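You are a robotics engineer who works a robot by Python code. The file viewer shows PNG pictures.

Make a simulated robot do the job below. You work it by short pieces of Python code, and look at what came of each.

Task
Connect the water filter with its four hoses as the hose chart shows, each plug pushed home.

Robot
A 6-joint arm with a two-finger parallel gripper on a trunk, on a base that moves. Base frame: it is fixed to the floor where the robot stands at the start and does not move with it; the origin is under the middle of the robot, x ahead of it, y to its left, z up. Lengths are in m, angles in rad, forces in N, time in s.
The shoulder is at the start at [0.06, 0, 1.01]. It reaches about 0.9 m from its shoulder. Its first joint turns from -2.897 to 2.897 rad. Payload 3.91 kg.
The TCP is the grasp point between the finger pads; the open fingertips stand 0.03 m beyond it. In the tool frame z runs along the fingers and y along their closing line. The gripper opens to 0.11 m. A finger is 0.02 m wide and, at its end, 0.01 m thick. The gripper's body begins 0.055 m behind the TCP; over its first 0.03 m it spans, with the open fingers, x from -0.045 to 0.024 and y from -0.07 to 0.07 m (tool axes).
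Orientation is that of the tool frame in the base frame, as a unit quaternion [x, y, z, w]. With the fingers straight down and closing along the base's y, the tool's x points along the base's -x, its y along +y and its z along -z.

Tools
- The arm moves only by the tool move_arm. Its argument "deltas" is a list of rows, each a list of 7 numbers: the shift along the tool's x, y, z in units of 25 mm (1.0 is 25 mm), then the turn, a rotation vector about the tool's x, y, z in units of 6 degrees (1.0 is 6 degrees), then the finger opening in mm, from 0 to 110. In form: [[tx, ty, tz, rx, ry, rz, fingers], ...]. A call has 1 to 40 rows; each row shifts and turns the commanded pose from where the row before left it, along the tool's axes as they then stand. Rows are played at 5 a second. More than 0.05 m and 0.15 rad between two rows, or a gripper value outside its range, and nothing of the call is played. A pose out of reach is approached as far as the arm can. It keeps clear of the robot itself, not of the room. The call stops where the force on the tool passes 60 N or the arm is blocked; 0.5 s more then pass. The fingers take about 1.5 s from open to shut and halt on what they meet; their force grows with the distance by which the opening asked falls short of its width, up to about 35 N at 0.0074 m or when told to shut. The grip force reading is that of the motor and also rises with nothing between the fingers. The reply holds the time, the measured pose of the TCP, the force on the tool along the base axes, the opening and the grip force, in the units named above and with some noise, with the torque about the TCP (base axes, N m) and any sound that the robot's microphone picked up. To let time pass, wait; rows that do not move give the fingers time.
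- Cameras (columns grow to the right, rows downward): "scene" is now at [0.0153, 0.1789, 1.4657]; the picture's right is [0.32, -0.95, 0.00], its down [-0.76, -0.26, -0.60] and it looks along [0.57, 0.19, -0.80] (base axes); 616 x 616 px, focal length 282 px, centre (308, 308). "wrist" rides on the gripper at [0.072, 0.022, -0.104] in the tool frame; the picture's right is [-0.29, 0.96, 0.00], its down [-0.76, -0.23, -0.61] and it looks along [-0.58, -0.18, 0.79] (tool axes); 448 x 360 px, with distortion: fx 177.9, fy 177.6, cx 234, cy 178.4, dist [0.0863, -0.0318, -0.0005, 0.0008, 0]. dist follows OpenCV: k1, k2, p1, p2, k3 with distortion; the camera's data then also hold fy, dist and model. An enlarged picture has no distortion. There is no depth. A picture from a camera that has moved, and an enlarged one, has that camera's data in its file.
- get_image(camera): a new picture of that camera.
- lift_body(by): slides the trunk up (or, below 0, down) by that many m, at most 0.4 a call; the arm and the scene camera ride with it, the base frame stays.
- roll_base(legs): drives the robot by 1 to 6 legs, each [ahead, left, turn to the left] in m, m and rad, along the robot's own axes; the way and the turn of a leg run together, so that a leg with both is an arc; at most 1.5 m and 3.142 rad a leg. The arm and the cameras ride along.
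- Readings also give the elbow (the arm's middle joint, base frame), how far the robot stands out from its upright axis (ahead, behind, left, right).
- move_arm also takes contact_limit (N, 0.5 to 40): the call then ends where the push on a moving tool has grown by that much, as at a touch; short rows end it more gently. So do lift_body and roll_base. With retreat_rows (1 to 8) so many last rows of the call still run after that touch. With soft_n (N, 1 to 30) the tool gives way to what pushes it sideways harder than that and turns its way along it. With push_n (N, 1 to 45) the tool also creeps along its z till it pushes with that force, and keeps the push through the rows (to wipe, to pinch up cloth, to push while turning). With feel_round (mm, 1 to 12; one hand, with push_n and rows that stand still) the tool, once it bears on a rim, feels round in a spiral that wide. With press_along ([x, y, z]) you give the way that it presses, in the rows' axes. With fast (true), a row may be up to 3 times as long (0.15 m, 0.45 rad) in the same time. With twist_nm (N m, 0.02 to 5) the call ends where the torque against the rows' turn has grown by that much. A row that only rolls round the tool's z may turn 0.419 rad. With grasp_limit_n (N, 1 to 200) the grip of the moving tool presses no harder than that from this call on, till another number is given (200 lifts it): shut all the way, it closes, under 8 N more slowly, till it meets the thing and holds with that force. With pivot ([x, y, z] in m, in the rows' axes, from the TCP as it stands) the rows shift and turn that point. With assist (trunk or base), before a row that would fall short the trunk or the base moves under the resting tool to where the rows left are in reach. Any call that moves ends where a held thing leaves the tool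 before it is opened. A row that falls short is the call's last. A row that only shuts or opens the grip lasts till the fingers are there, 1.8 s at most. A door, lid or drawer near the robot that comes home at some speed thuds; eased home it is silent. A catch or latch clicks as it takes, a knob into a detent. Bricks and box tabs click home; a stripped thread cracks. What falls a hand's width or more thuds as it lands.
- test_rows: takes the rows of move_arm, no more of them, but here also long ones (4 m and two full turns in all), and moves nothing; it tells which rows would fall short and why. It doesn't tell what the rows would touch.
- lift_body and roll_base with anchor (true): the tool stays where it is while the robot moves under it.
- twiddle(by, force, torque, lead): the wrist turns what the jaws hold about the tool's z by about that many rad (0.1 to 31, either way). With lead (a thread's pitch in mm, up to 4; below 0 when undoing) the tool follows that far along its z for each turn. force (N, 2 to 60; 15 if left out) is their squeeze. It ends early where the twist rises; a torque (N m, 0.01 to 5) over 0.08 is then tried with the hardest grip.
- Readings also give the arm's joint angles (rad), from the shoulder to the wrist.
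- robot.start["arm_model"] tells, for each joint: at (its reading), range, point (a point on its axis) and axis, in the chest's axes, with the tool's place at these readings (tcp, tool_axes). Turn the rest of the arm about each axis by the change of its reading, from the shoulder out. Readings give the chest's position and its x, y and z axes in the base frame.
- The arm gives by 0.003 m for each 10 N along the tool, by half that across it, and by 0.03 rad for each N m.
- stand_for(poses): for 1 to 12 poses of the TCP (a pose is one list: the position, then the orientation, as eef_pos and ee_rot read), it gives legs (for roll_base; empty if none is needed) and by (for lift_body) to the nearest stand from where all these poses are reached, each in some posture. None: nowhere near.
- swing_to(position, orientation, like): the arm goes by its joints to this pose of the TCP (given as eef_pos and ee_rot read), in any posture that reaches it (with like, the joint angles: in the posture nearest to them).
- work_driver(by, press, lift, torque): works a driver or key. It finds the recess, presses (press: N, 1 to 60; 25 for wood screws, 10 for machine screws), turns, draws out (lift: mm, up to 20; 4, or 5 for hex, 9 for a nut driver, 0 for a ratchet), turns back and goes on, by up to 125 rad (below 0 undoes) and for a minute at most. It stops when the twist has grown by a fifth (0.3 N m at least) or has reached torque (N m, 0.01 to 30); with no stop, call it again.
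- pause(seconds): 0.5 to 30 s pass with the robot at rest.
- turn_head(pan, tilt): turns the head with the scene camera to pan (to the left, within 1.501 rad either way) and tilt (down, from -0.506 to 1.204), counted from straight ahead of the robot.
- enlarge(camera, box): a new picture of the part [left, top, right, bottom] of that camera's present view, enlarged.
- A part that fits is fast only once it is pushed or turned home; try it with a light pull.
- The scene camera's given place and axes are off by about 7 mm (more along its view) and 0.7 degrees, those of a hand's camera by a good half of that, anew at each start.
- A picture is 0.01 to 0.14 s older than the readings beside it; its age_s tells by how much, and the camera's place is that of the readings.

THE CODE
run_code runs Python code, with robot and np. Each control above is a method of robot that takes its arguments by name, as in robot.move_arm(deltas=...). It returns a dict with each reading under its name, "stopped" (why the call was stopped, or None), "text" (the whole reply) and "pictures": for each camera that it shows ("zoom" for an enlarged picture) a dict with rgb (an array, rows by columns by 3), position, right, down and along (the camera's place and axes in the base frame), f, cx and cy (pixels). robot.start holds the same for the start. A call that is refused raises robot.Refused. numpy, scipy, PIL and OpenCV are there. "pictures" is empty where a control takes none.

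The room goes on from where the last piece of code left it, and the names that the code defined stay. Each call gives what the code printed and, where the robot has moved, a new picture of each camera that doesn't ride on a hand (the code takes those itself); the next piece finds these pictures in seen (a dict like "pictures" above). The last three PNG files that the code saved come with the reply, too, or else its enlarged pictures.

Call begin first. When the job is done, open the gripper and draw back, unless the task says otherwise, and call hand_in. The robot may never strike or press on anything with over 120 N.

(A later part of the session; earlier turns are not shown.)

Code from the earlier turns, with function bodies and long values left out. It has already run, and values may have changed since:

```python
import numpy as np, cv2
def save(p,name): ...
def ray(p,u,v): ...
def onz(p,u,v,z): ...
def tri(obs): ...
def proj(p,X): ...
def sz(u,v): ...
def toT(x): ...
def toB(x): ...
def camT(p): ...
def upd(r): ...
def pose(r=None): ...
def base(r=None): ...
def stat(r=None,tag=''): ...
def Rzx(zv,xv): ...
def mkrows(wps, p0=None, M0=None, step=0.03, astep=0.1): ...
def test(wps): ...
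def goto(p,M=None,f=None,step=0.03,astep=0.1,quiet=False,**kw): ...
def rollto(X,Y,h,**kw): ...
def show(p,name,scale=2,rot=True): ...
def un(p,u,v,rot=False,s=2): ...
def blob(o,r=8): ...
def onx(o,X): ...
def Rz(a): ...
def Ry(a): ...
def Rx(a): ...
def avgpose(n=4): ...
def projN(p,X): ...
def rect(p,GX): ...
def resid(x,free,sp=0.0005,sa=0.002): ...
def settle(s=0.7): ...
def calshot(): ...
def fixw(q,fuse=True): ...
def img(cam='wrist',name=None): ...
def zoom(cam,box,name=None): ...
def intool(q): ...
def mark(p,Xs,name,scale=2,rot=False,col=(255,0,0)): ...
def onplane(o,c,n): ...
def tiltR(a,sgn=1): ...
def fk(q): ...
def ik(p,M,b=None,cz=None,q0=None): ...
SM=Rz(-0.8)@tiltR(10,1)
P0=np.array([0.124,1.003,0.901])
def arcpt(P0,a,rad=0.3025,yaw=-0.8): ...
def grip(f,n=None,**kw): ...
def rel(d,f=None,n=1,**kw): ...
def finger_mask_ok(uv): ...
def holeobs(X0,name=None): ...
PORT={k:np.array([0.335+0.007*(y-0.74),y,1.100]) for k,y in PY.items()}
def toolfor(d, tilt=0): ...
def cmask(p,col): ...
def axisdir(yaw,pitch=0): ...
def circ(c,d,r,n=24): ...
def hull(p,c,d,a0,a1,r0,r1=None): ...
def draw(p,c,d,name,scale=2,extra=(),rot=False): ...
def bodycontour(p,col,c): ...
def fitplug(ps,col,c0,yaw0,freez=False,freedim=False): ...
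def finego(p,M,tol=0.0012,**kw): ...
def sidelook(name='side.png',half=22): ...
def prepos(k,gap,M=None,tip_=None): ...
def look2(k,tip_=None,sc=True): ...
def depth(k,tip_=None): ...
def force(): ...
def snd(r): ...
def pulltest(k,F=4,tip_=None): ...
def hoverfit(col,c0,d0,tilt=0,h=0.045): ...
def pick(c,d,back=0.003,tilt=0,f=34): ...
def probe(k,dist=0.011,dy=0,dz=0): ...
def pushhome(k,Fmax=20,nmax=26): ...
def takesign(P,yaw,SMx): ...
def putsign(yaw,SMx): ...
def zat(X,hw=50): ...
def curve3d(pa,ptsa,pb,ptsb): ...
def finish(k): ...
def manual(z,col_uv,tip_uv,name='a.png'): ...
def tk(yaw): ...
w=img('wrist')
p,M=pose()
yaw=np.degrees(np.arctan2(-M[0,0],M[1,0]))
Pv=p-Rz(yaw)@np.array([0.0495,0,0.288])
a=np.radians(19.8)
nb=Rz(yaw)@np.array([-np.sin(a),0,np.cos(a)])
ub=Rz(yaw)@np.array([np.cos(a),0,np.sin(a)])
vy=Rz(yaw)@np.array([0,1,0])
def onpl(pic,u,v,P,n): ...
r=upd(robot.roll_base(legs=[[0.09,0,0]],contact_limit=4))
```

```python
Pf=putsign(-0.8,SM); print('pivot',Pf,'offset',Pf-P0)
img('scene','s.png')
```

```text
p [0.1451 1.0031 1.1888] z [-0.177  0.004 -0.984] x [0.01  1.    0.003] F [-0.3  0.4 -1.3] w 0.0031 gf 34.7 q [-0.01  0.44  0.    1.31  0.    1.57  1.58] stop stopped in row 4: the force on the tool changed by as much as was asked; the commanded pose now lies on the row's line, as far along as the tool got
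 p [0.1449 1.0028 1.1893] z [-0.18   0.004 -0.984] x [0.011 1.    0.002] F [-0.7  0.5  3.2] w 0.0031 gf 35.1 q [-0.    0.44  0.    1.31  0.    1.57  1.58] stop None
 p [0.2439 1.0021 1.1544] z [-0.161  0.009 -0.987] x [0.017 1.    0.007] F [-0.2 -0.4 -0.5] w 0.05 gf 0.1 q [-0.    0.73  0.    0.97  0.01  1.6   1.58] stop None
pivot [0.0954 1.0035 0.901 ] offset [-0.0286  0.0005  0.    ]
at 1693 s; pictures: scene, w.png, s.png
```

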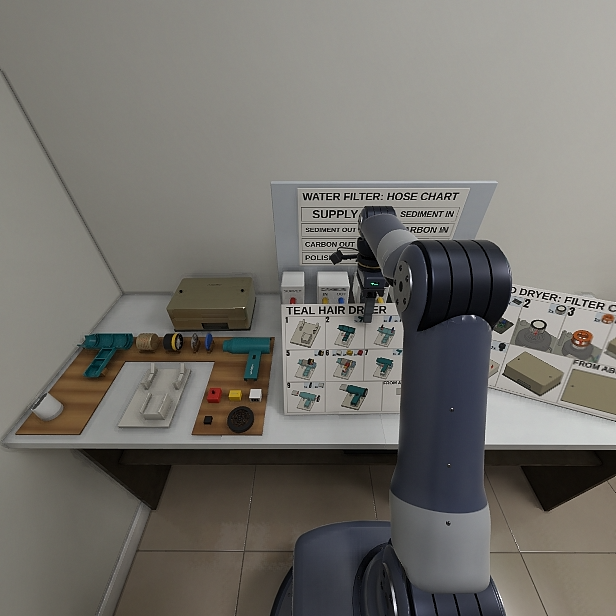

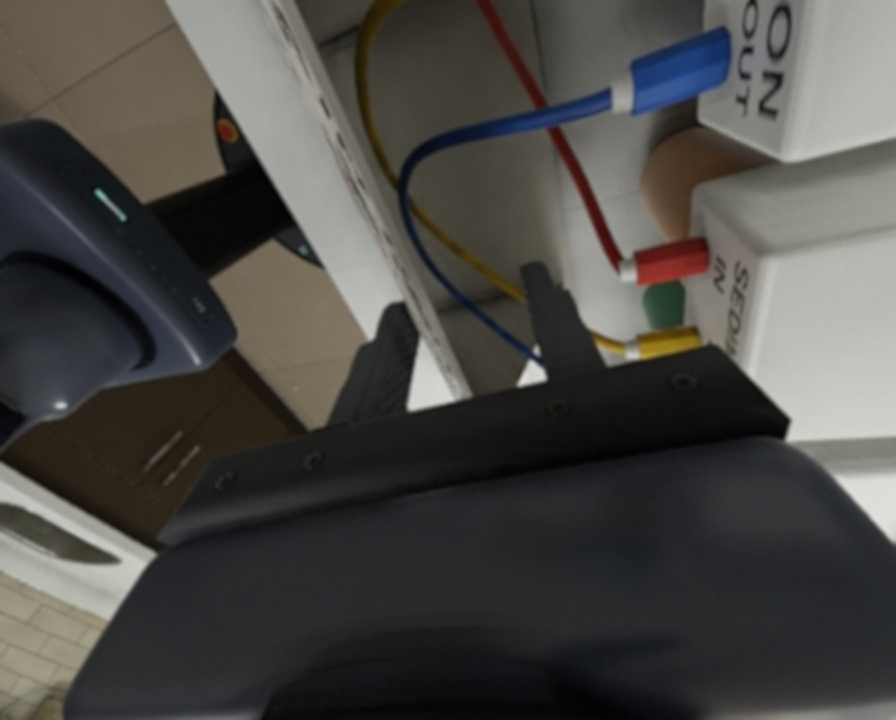

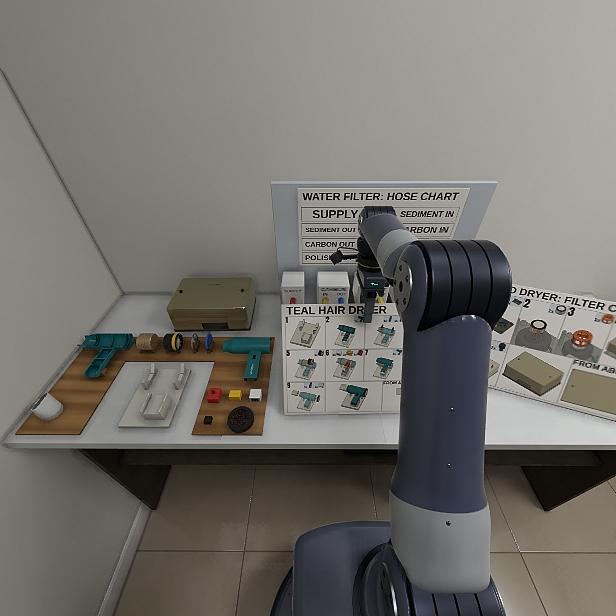

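```python
p,M=pose()
goto(p-0.075*SM[:,2],SM,step=0.01,contact_limit=4); settle()
w=img('wrist'); show(w,'w0.png',rot=False)
goto([0.22,1.09,1.235],SM,step=0.015,contact_limit=4); settle()
w=img('wrist'); show(w,'w1.png',rot=False)
goto([0.22,0.80,1.235],SM,step=0.015,contact_limit=4); settle()
w=img('wrist'); show(w,'w2.png',rot=False)
print(PORT)
```

```text
p [0.2561 1.0018 1.2288] z [-0.17   0.01  -0.985] x [0.017 1.    0.007] F [-0.4  0.7  0.5] w 0.05 gf 0.0 q [-0.    0.75  0.    0.72  0.01  1.85  1.59] stop None
 p [0.2188 1.0902 1.2347] z [-0.182 -0.003 -0.983] x [ 0.018  1.    -0.007] F [ 0.2  0.4 -0.7] w 0.05 gf 0.0 q [-0.17  0.66  0.    0.86  0.03  1.81  1.76] stop None
 p [0.22   0.8005 1.2358] z [-0.171 -0.004 -0.985] x [ 0.012  1.    -0.006] F [-0.  -0.1 -0.1] w 0.05 gf 0.0 q [ 0.36  0.76  0.    0.68 -0.07  1.86  1.2 ] stop None
{'SUP': array([0.3382, 1.193 , 1.1   ]), 'CIN': array([0.3375, 1.1008, 1.1   ]), 'COUT': array([0.3372, 1.0548, 1.1   ]), 'SIN': array([0.3367, 0.989 , 1.1   ]), 'SOUT': array([0.3364, 0.9432, 1.1   ]), 'PIN': array([0.336, 0.876, 1.1  ]), 'POUT': array([0.3356, 0.83  , 1.1   ]), 'TAP': array([0.335, 0.736, 1.1  ])}
at 1715 s; pictures: scene, w0.png, w1.png, w2.png
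```

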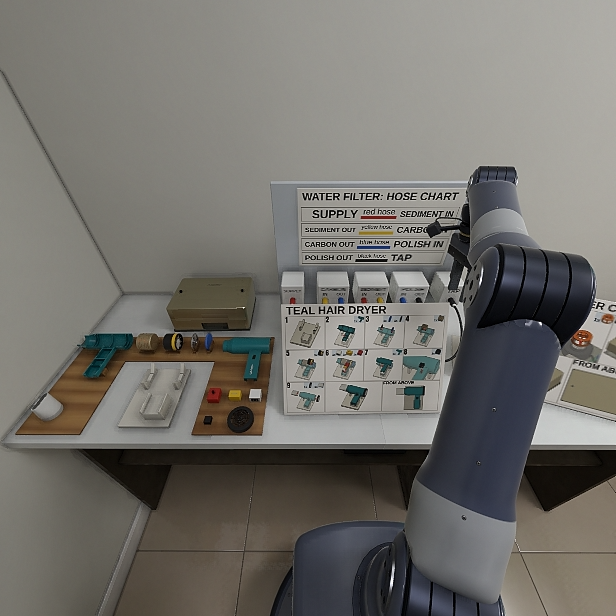

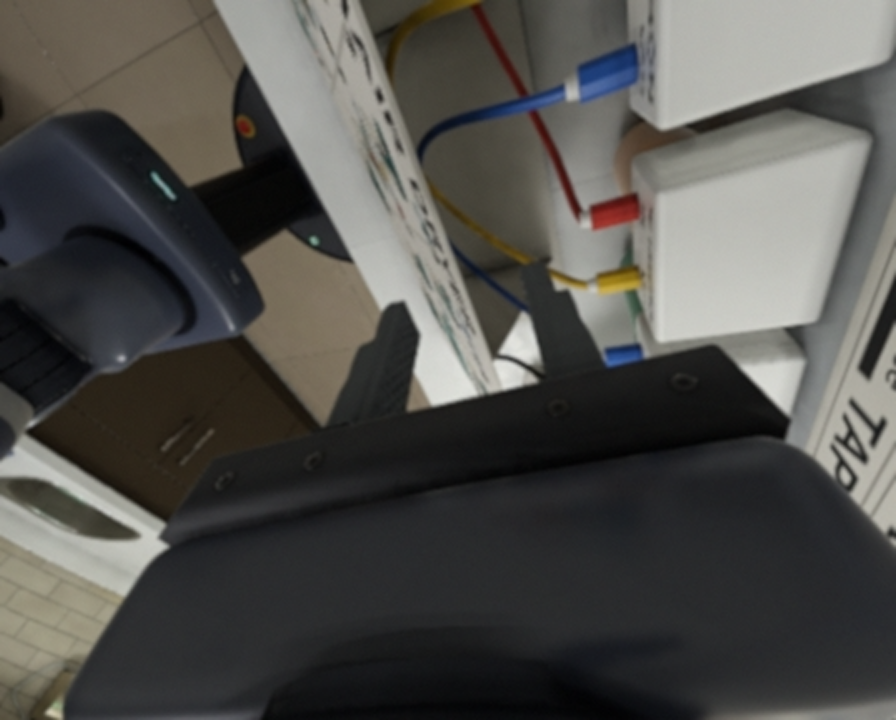

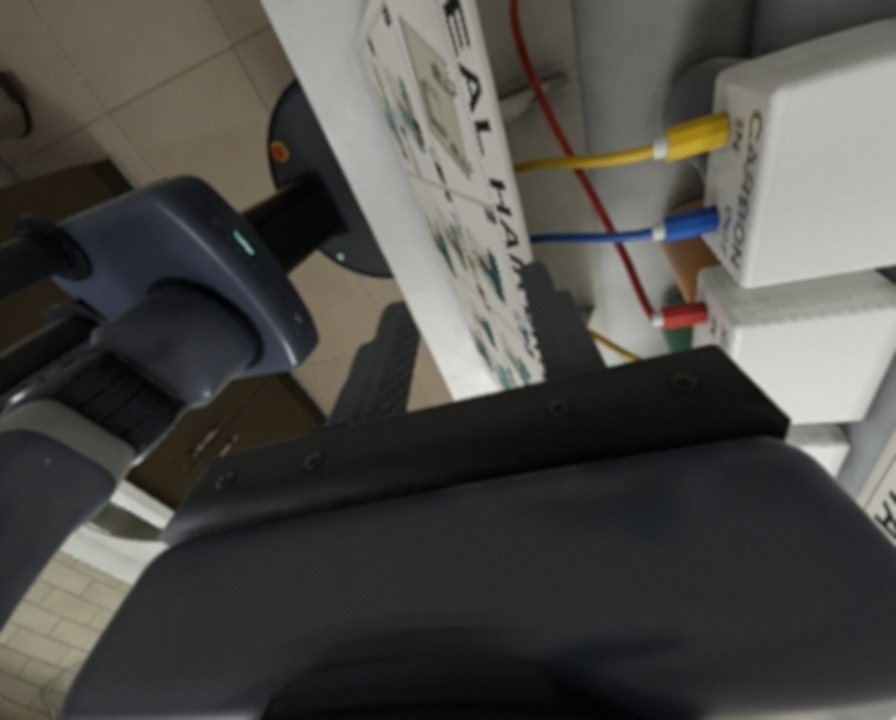

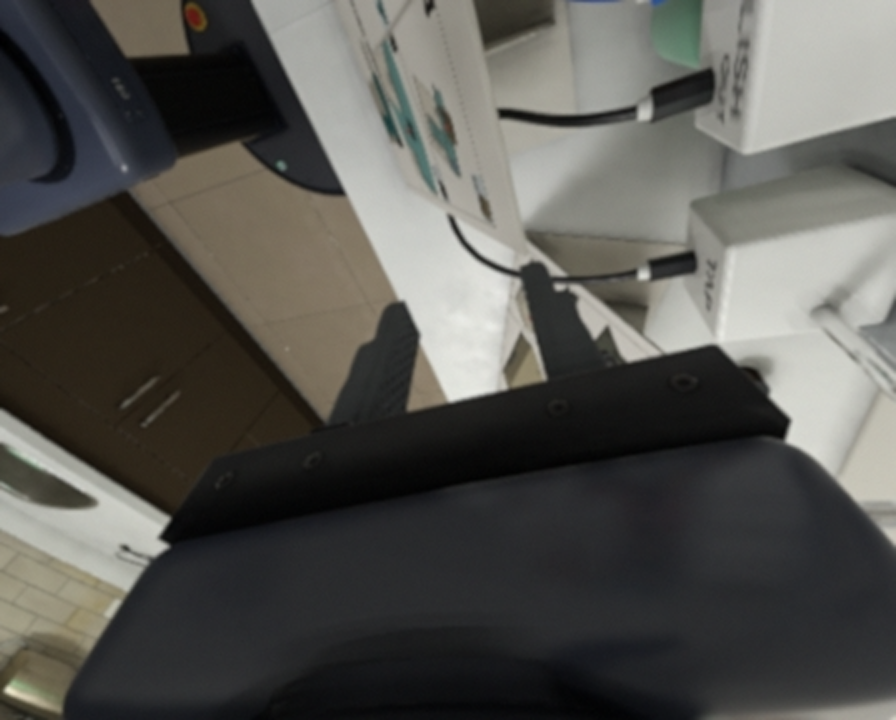

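```python
goto([0.22,0.865,1.235],SM,step=0.015,contact_limit=4); settle()
w=img('wrist'); show(w,'w1.png',rot=False)
goto([0.21,1.19,1.235],SM,step=0.015,contact_limit=4); settle()
w=img('wrist'); show(w,'w2.png',rot=False)
```

```text
p [0.2204 0.8625 1.2351] z [-0.17   0.005 -0.985] x [0.012 1.    0.003] F [ 1.1 -0.3 -0.8] w 0.05 gf 0.0 q [ 0.25  0.69  0.    0.79 -0.04  1.82  1.32] stop None
 p [0.2124 1.1926 1.2352] z [-0.179  0.002 -0.984] x [ 0.018  1.    -0.002] F [-1.1 -0.5  0. ] w 0.05 gf 0.0 q [-0.35  0.72  0.    0.75  0.07  1.84  1.95] stop None
at 1734 s; pictures: scene, w1.png, w2.png
```

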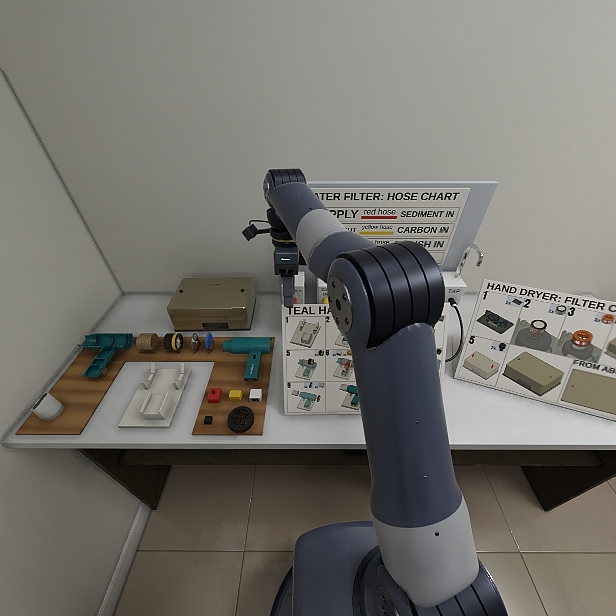

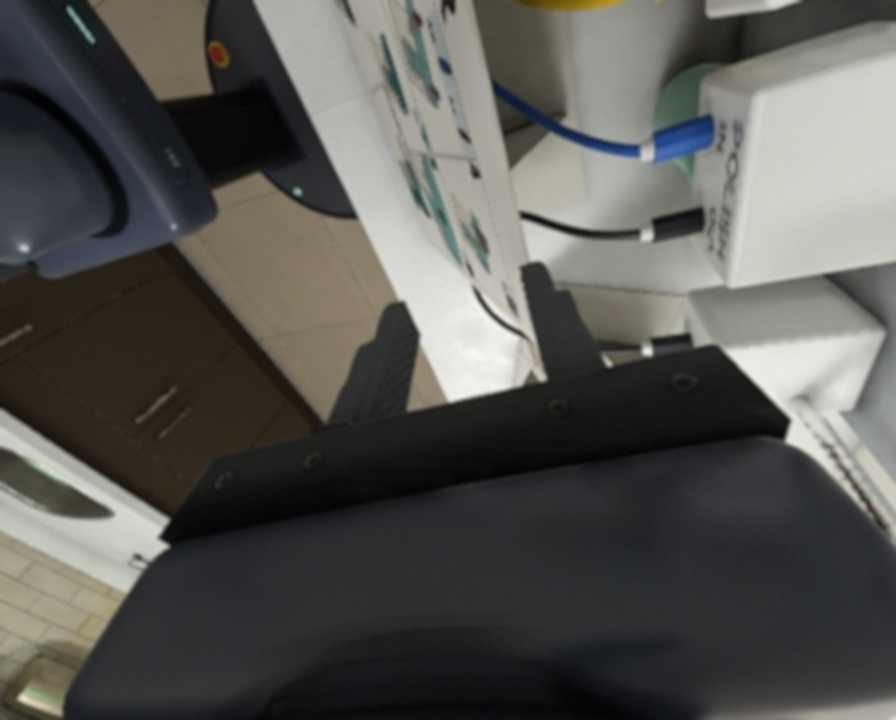

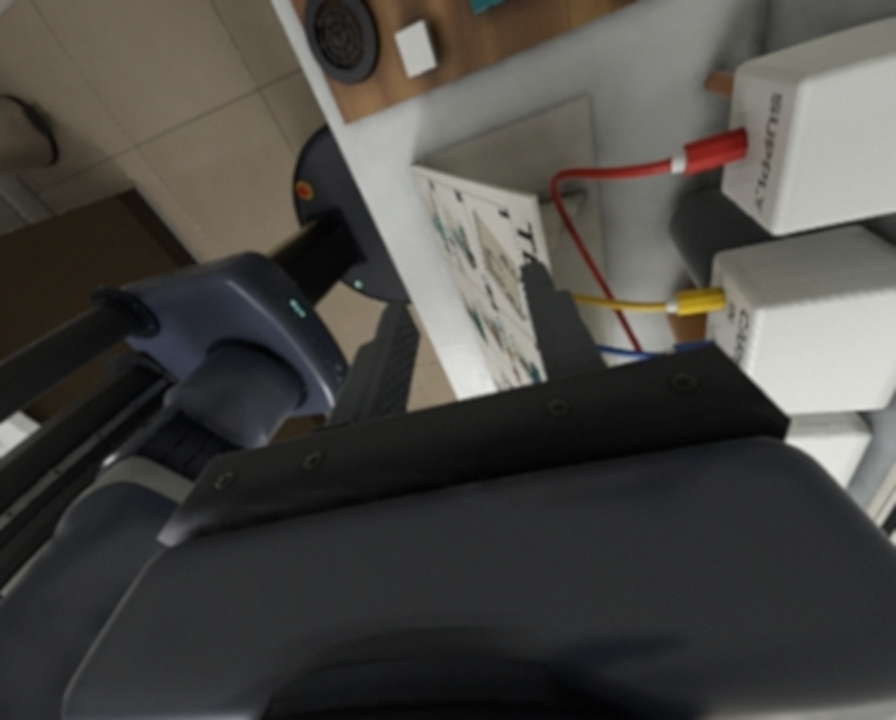

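```python
goto([0.08,1.15,1.29],SM,step=0.02,contact_limit=5)
goto([0.0,0.72,1.29],SM,f=110,step=0.03); settle()
s=img('scene','s.png')
z=zoom('scene',[260,240,480,460],'z.png'); Zs=z
for nm,P in (('now',Pf),('orig',P0)):
    print(nm,[np.round(proj(z,P+Rz(-0.8)@np.array(o)),1) for o in ([0,0.21,0],[0,-0.21,0],[0.1494,0.21,0.263],[0.1494,-0.21,0.263])])
```

```text
p [0.0818 1.1499 1.2901] z [-0.171  0.001 -0.985] x [ 0.016  1.    -0.002] F [ 0.9 -0.1  0.6] w 0.05 gf 0.1 q [-0.36  0.3   0.    1.19  0.06  1.81  1.96] stop None
 p [0.0001 0.7202 1.2836] z [-0.173  0.004 -0.985] x [0.014 1.    0.002] F [ 0.2  0.3 -0.4] w 0.1097 gf 0.0 q [ 0.74  0.3   0.    1.21 -0.12  1.76  0.83] stop None
now [array([ 70.8, 487.2]), array([504.7, 490.5]), array([ 67.2, 180.2]), array([535. , 182.6])]
orig [array([ 72.9, 460.5]), array([494.7, 463.7]), array([ 69.5, 160.6]), array([523.4, 162.9])]
at 1745 s; pictures: scene, s.png, z.png
```

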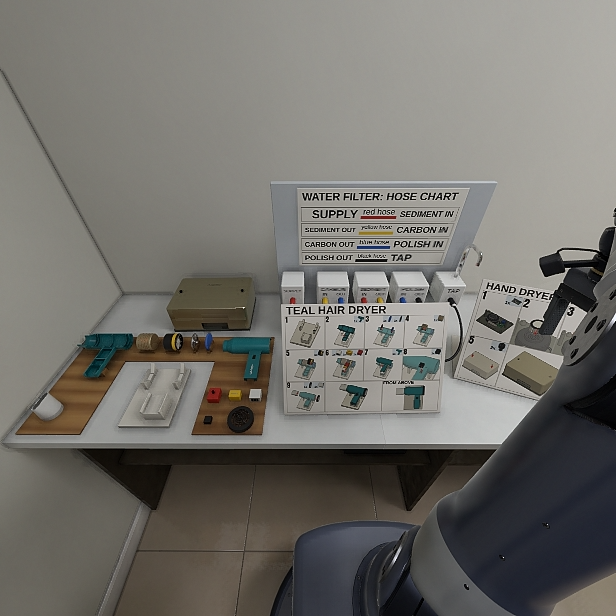

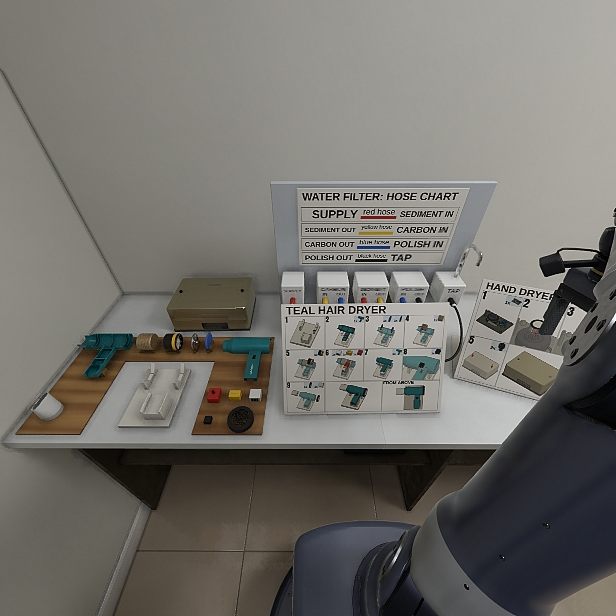

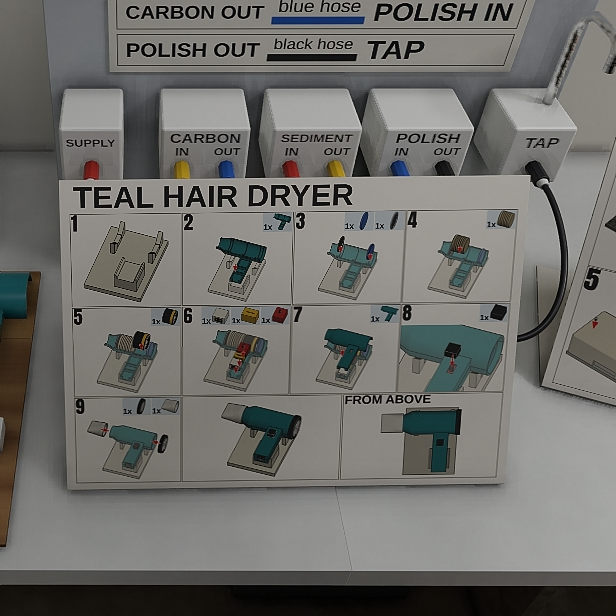

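```python
BL=onz(Zs,68,490,0.901); BR=onz(Zs,500,483,0.901); TL=onz(Zs,59,179,1.164); TR=onz(Zs,531,175,1.164)
print('BL',BL,'d',np.linalg.norm(BL[:2]-[0.127,1.214])); print('BR',BR,'d',np.linalg.norm(BR[:2]-[0.121,0.794]))
print('TL',TL,'TR',TR,'yaw',np.degrees(np.arctan2(-(BL-BR)[0],(BL-BR)[1])))
# camera bias check on the fixed ports
for k,uv in (('SUP',(92,164)),('CIN',(183,164)),('SIN',(291,164)),('POUT',(443,164)),('TAP',(532,164))):
    print(k,np.round(proj(Zs,PORT[k]),1),uv)
r=upd(robot.roll_base(legs=[[-0.2,0,0]])); print(base(),r['stopped'])
r=upd(robot.pause(seconds=3)); stat(); print(r['text'][-300:])
img('scene','s.png')
```

```text
BL [0.0954 1.216  0.901 ] d 0.031623190946819105
BR [0.1003 0.7952 0.901 ] d 0.020696729013765264
TL [0.2495 1.2189 1.164 ] TR [0.2528 0.7908 1.164 ] yaw 0.6663374393567812
SUP [ 93.4 172.5] (92, 164)
CIN [182.  172.5] (183, 164)
SIN [289.5 172.6] (291, 164)
POUT [442.3 172.7] (443, 164)
TAP [532.8 172.8] (532, 164)
[-0.5352  1.005  -0.0054] None
 p [-0.2027  0.7193  1.2838] z [-0.172  0.006 -0.985] x [0.017 1.    0.004] F [-0.1  0.2  0.6] w 0.1097 gf 0.1 q [ 0.74  0.3   0.    1.21 -0.12  1.76  0.83] stop None
, 1.496]
trunk travel left (down, up): [-0.58, 0.01]
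robot x, y, heading: [0.214, 1.5611, -0.529]
stands out: [0.431, 0.296, 0.296, 0.335]
chest position: [0.2126, 1.5587, 1.1401]
chest axes: [[0.8616, -0.5075, -0.0003], [0.5075, 0.8616, 0.0001], [0.0002, -0.0002, 1.0]]
head pan, tilt: [-0.002, 0.7]
at 1750 s; pictures: scene, s.png
```

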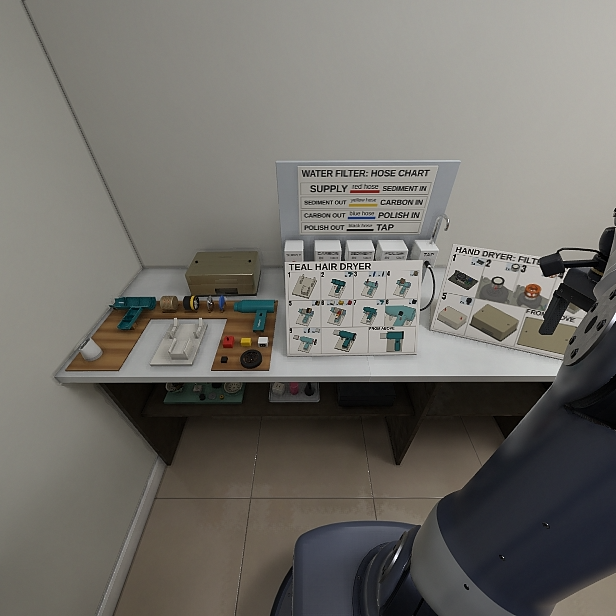

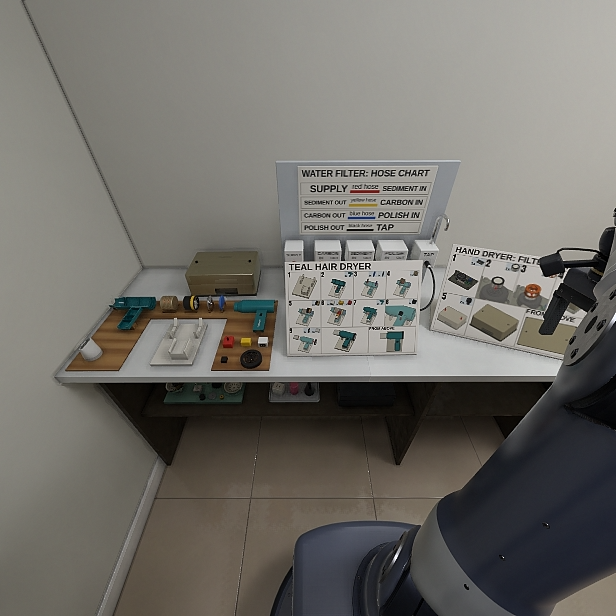

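Request:
hand_in()

```text
Handed in.
```

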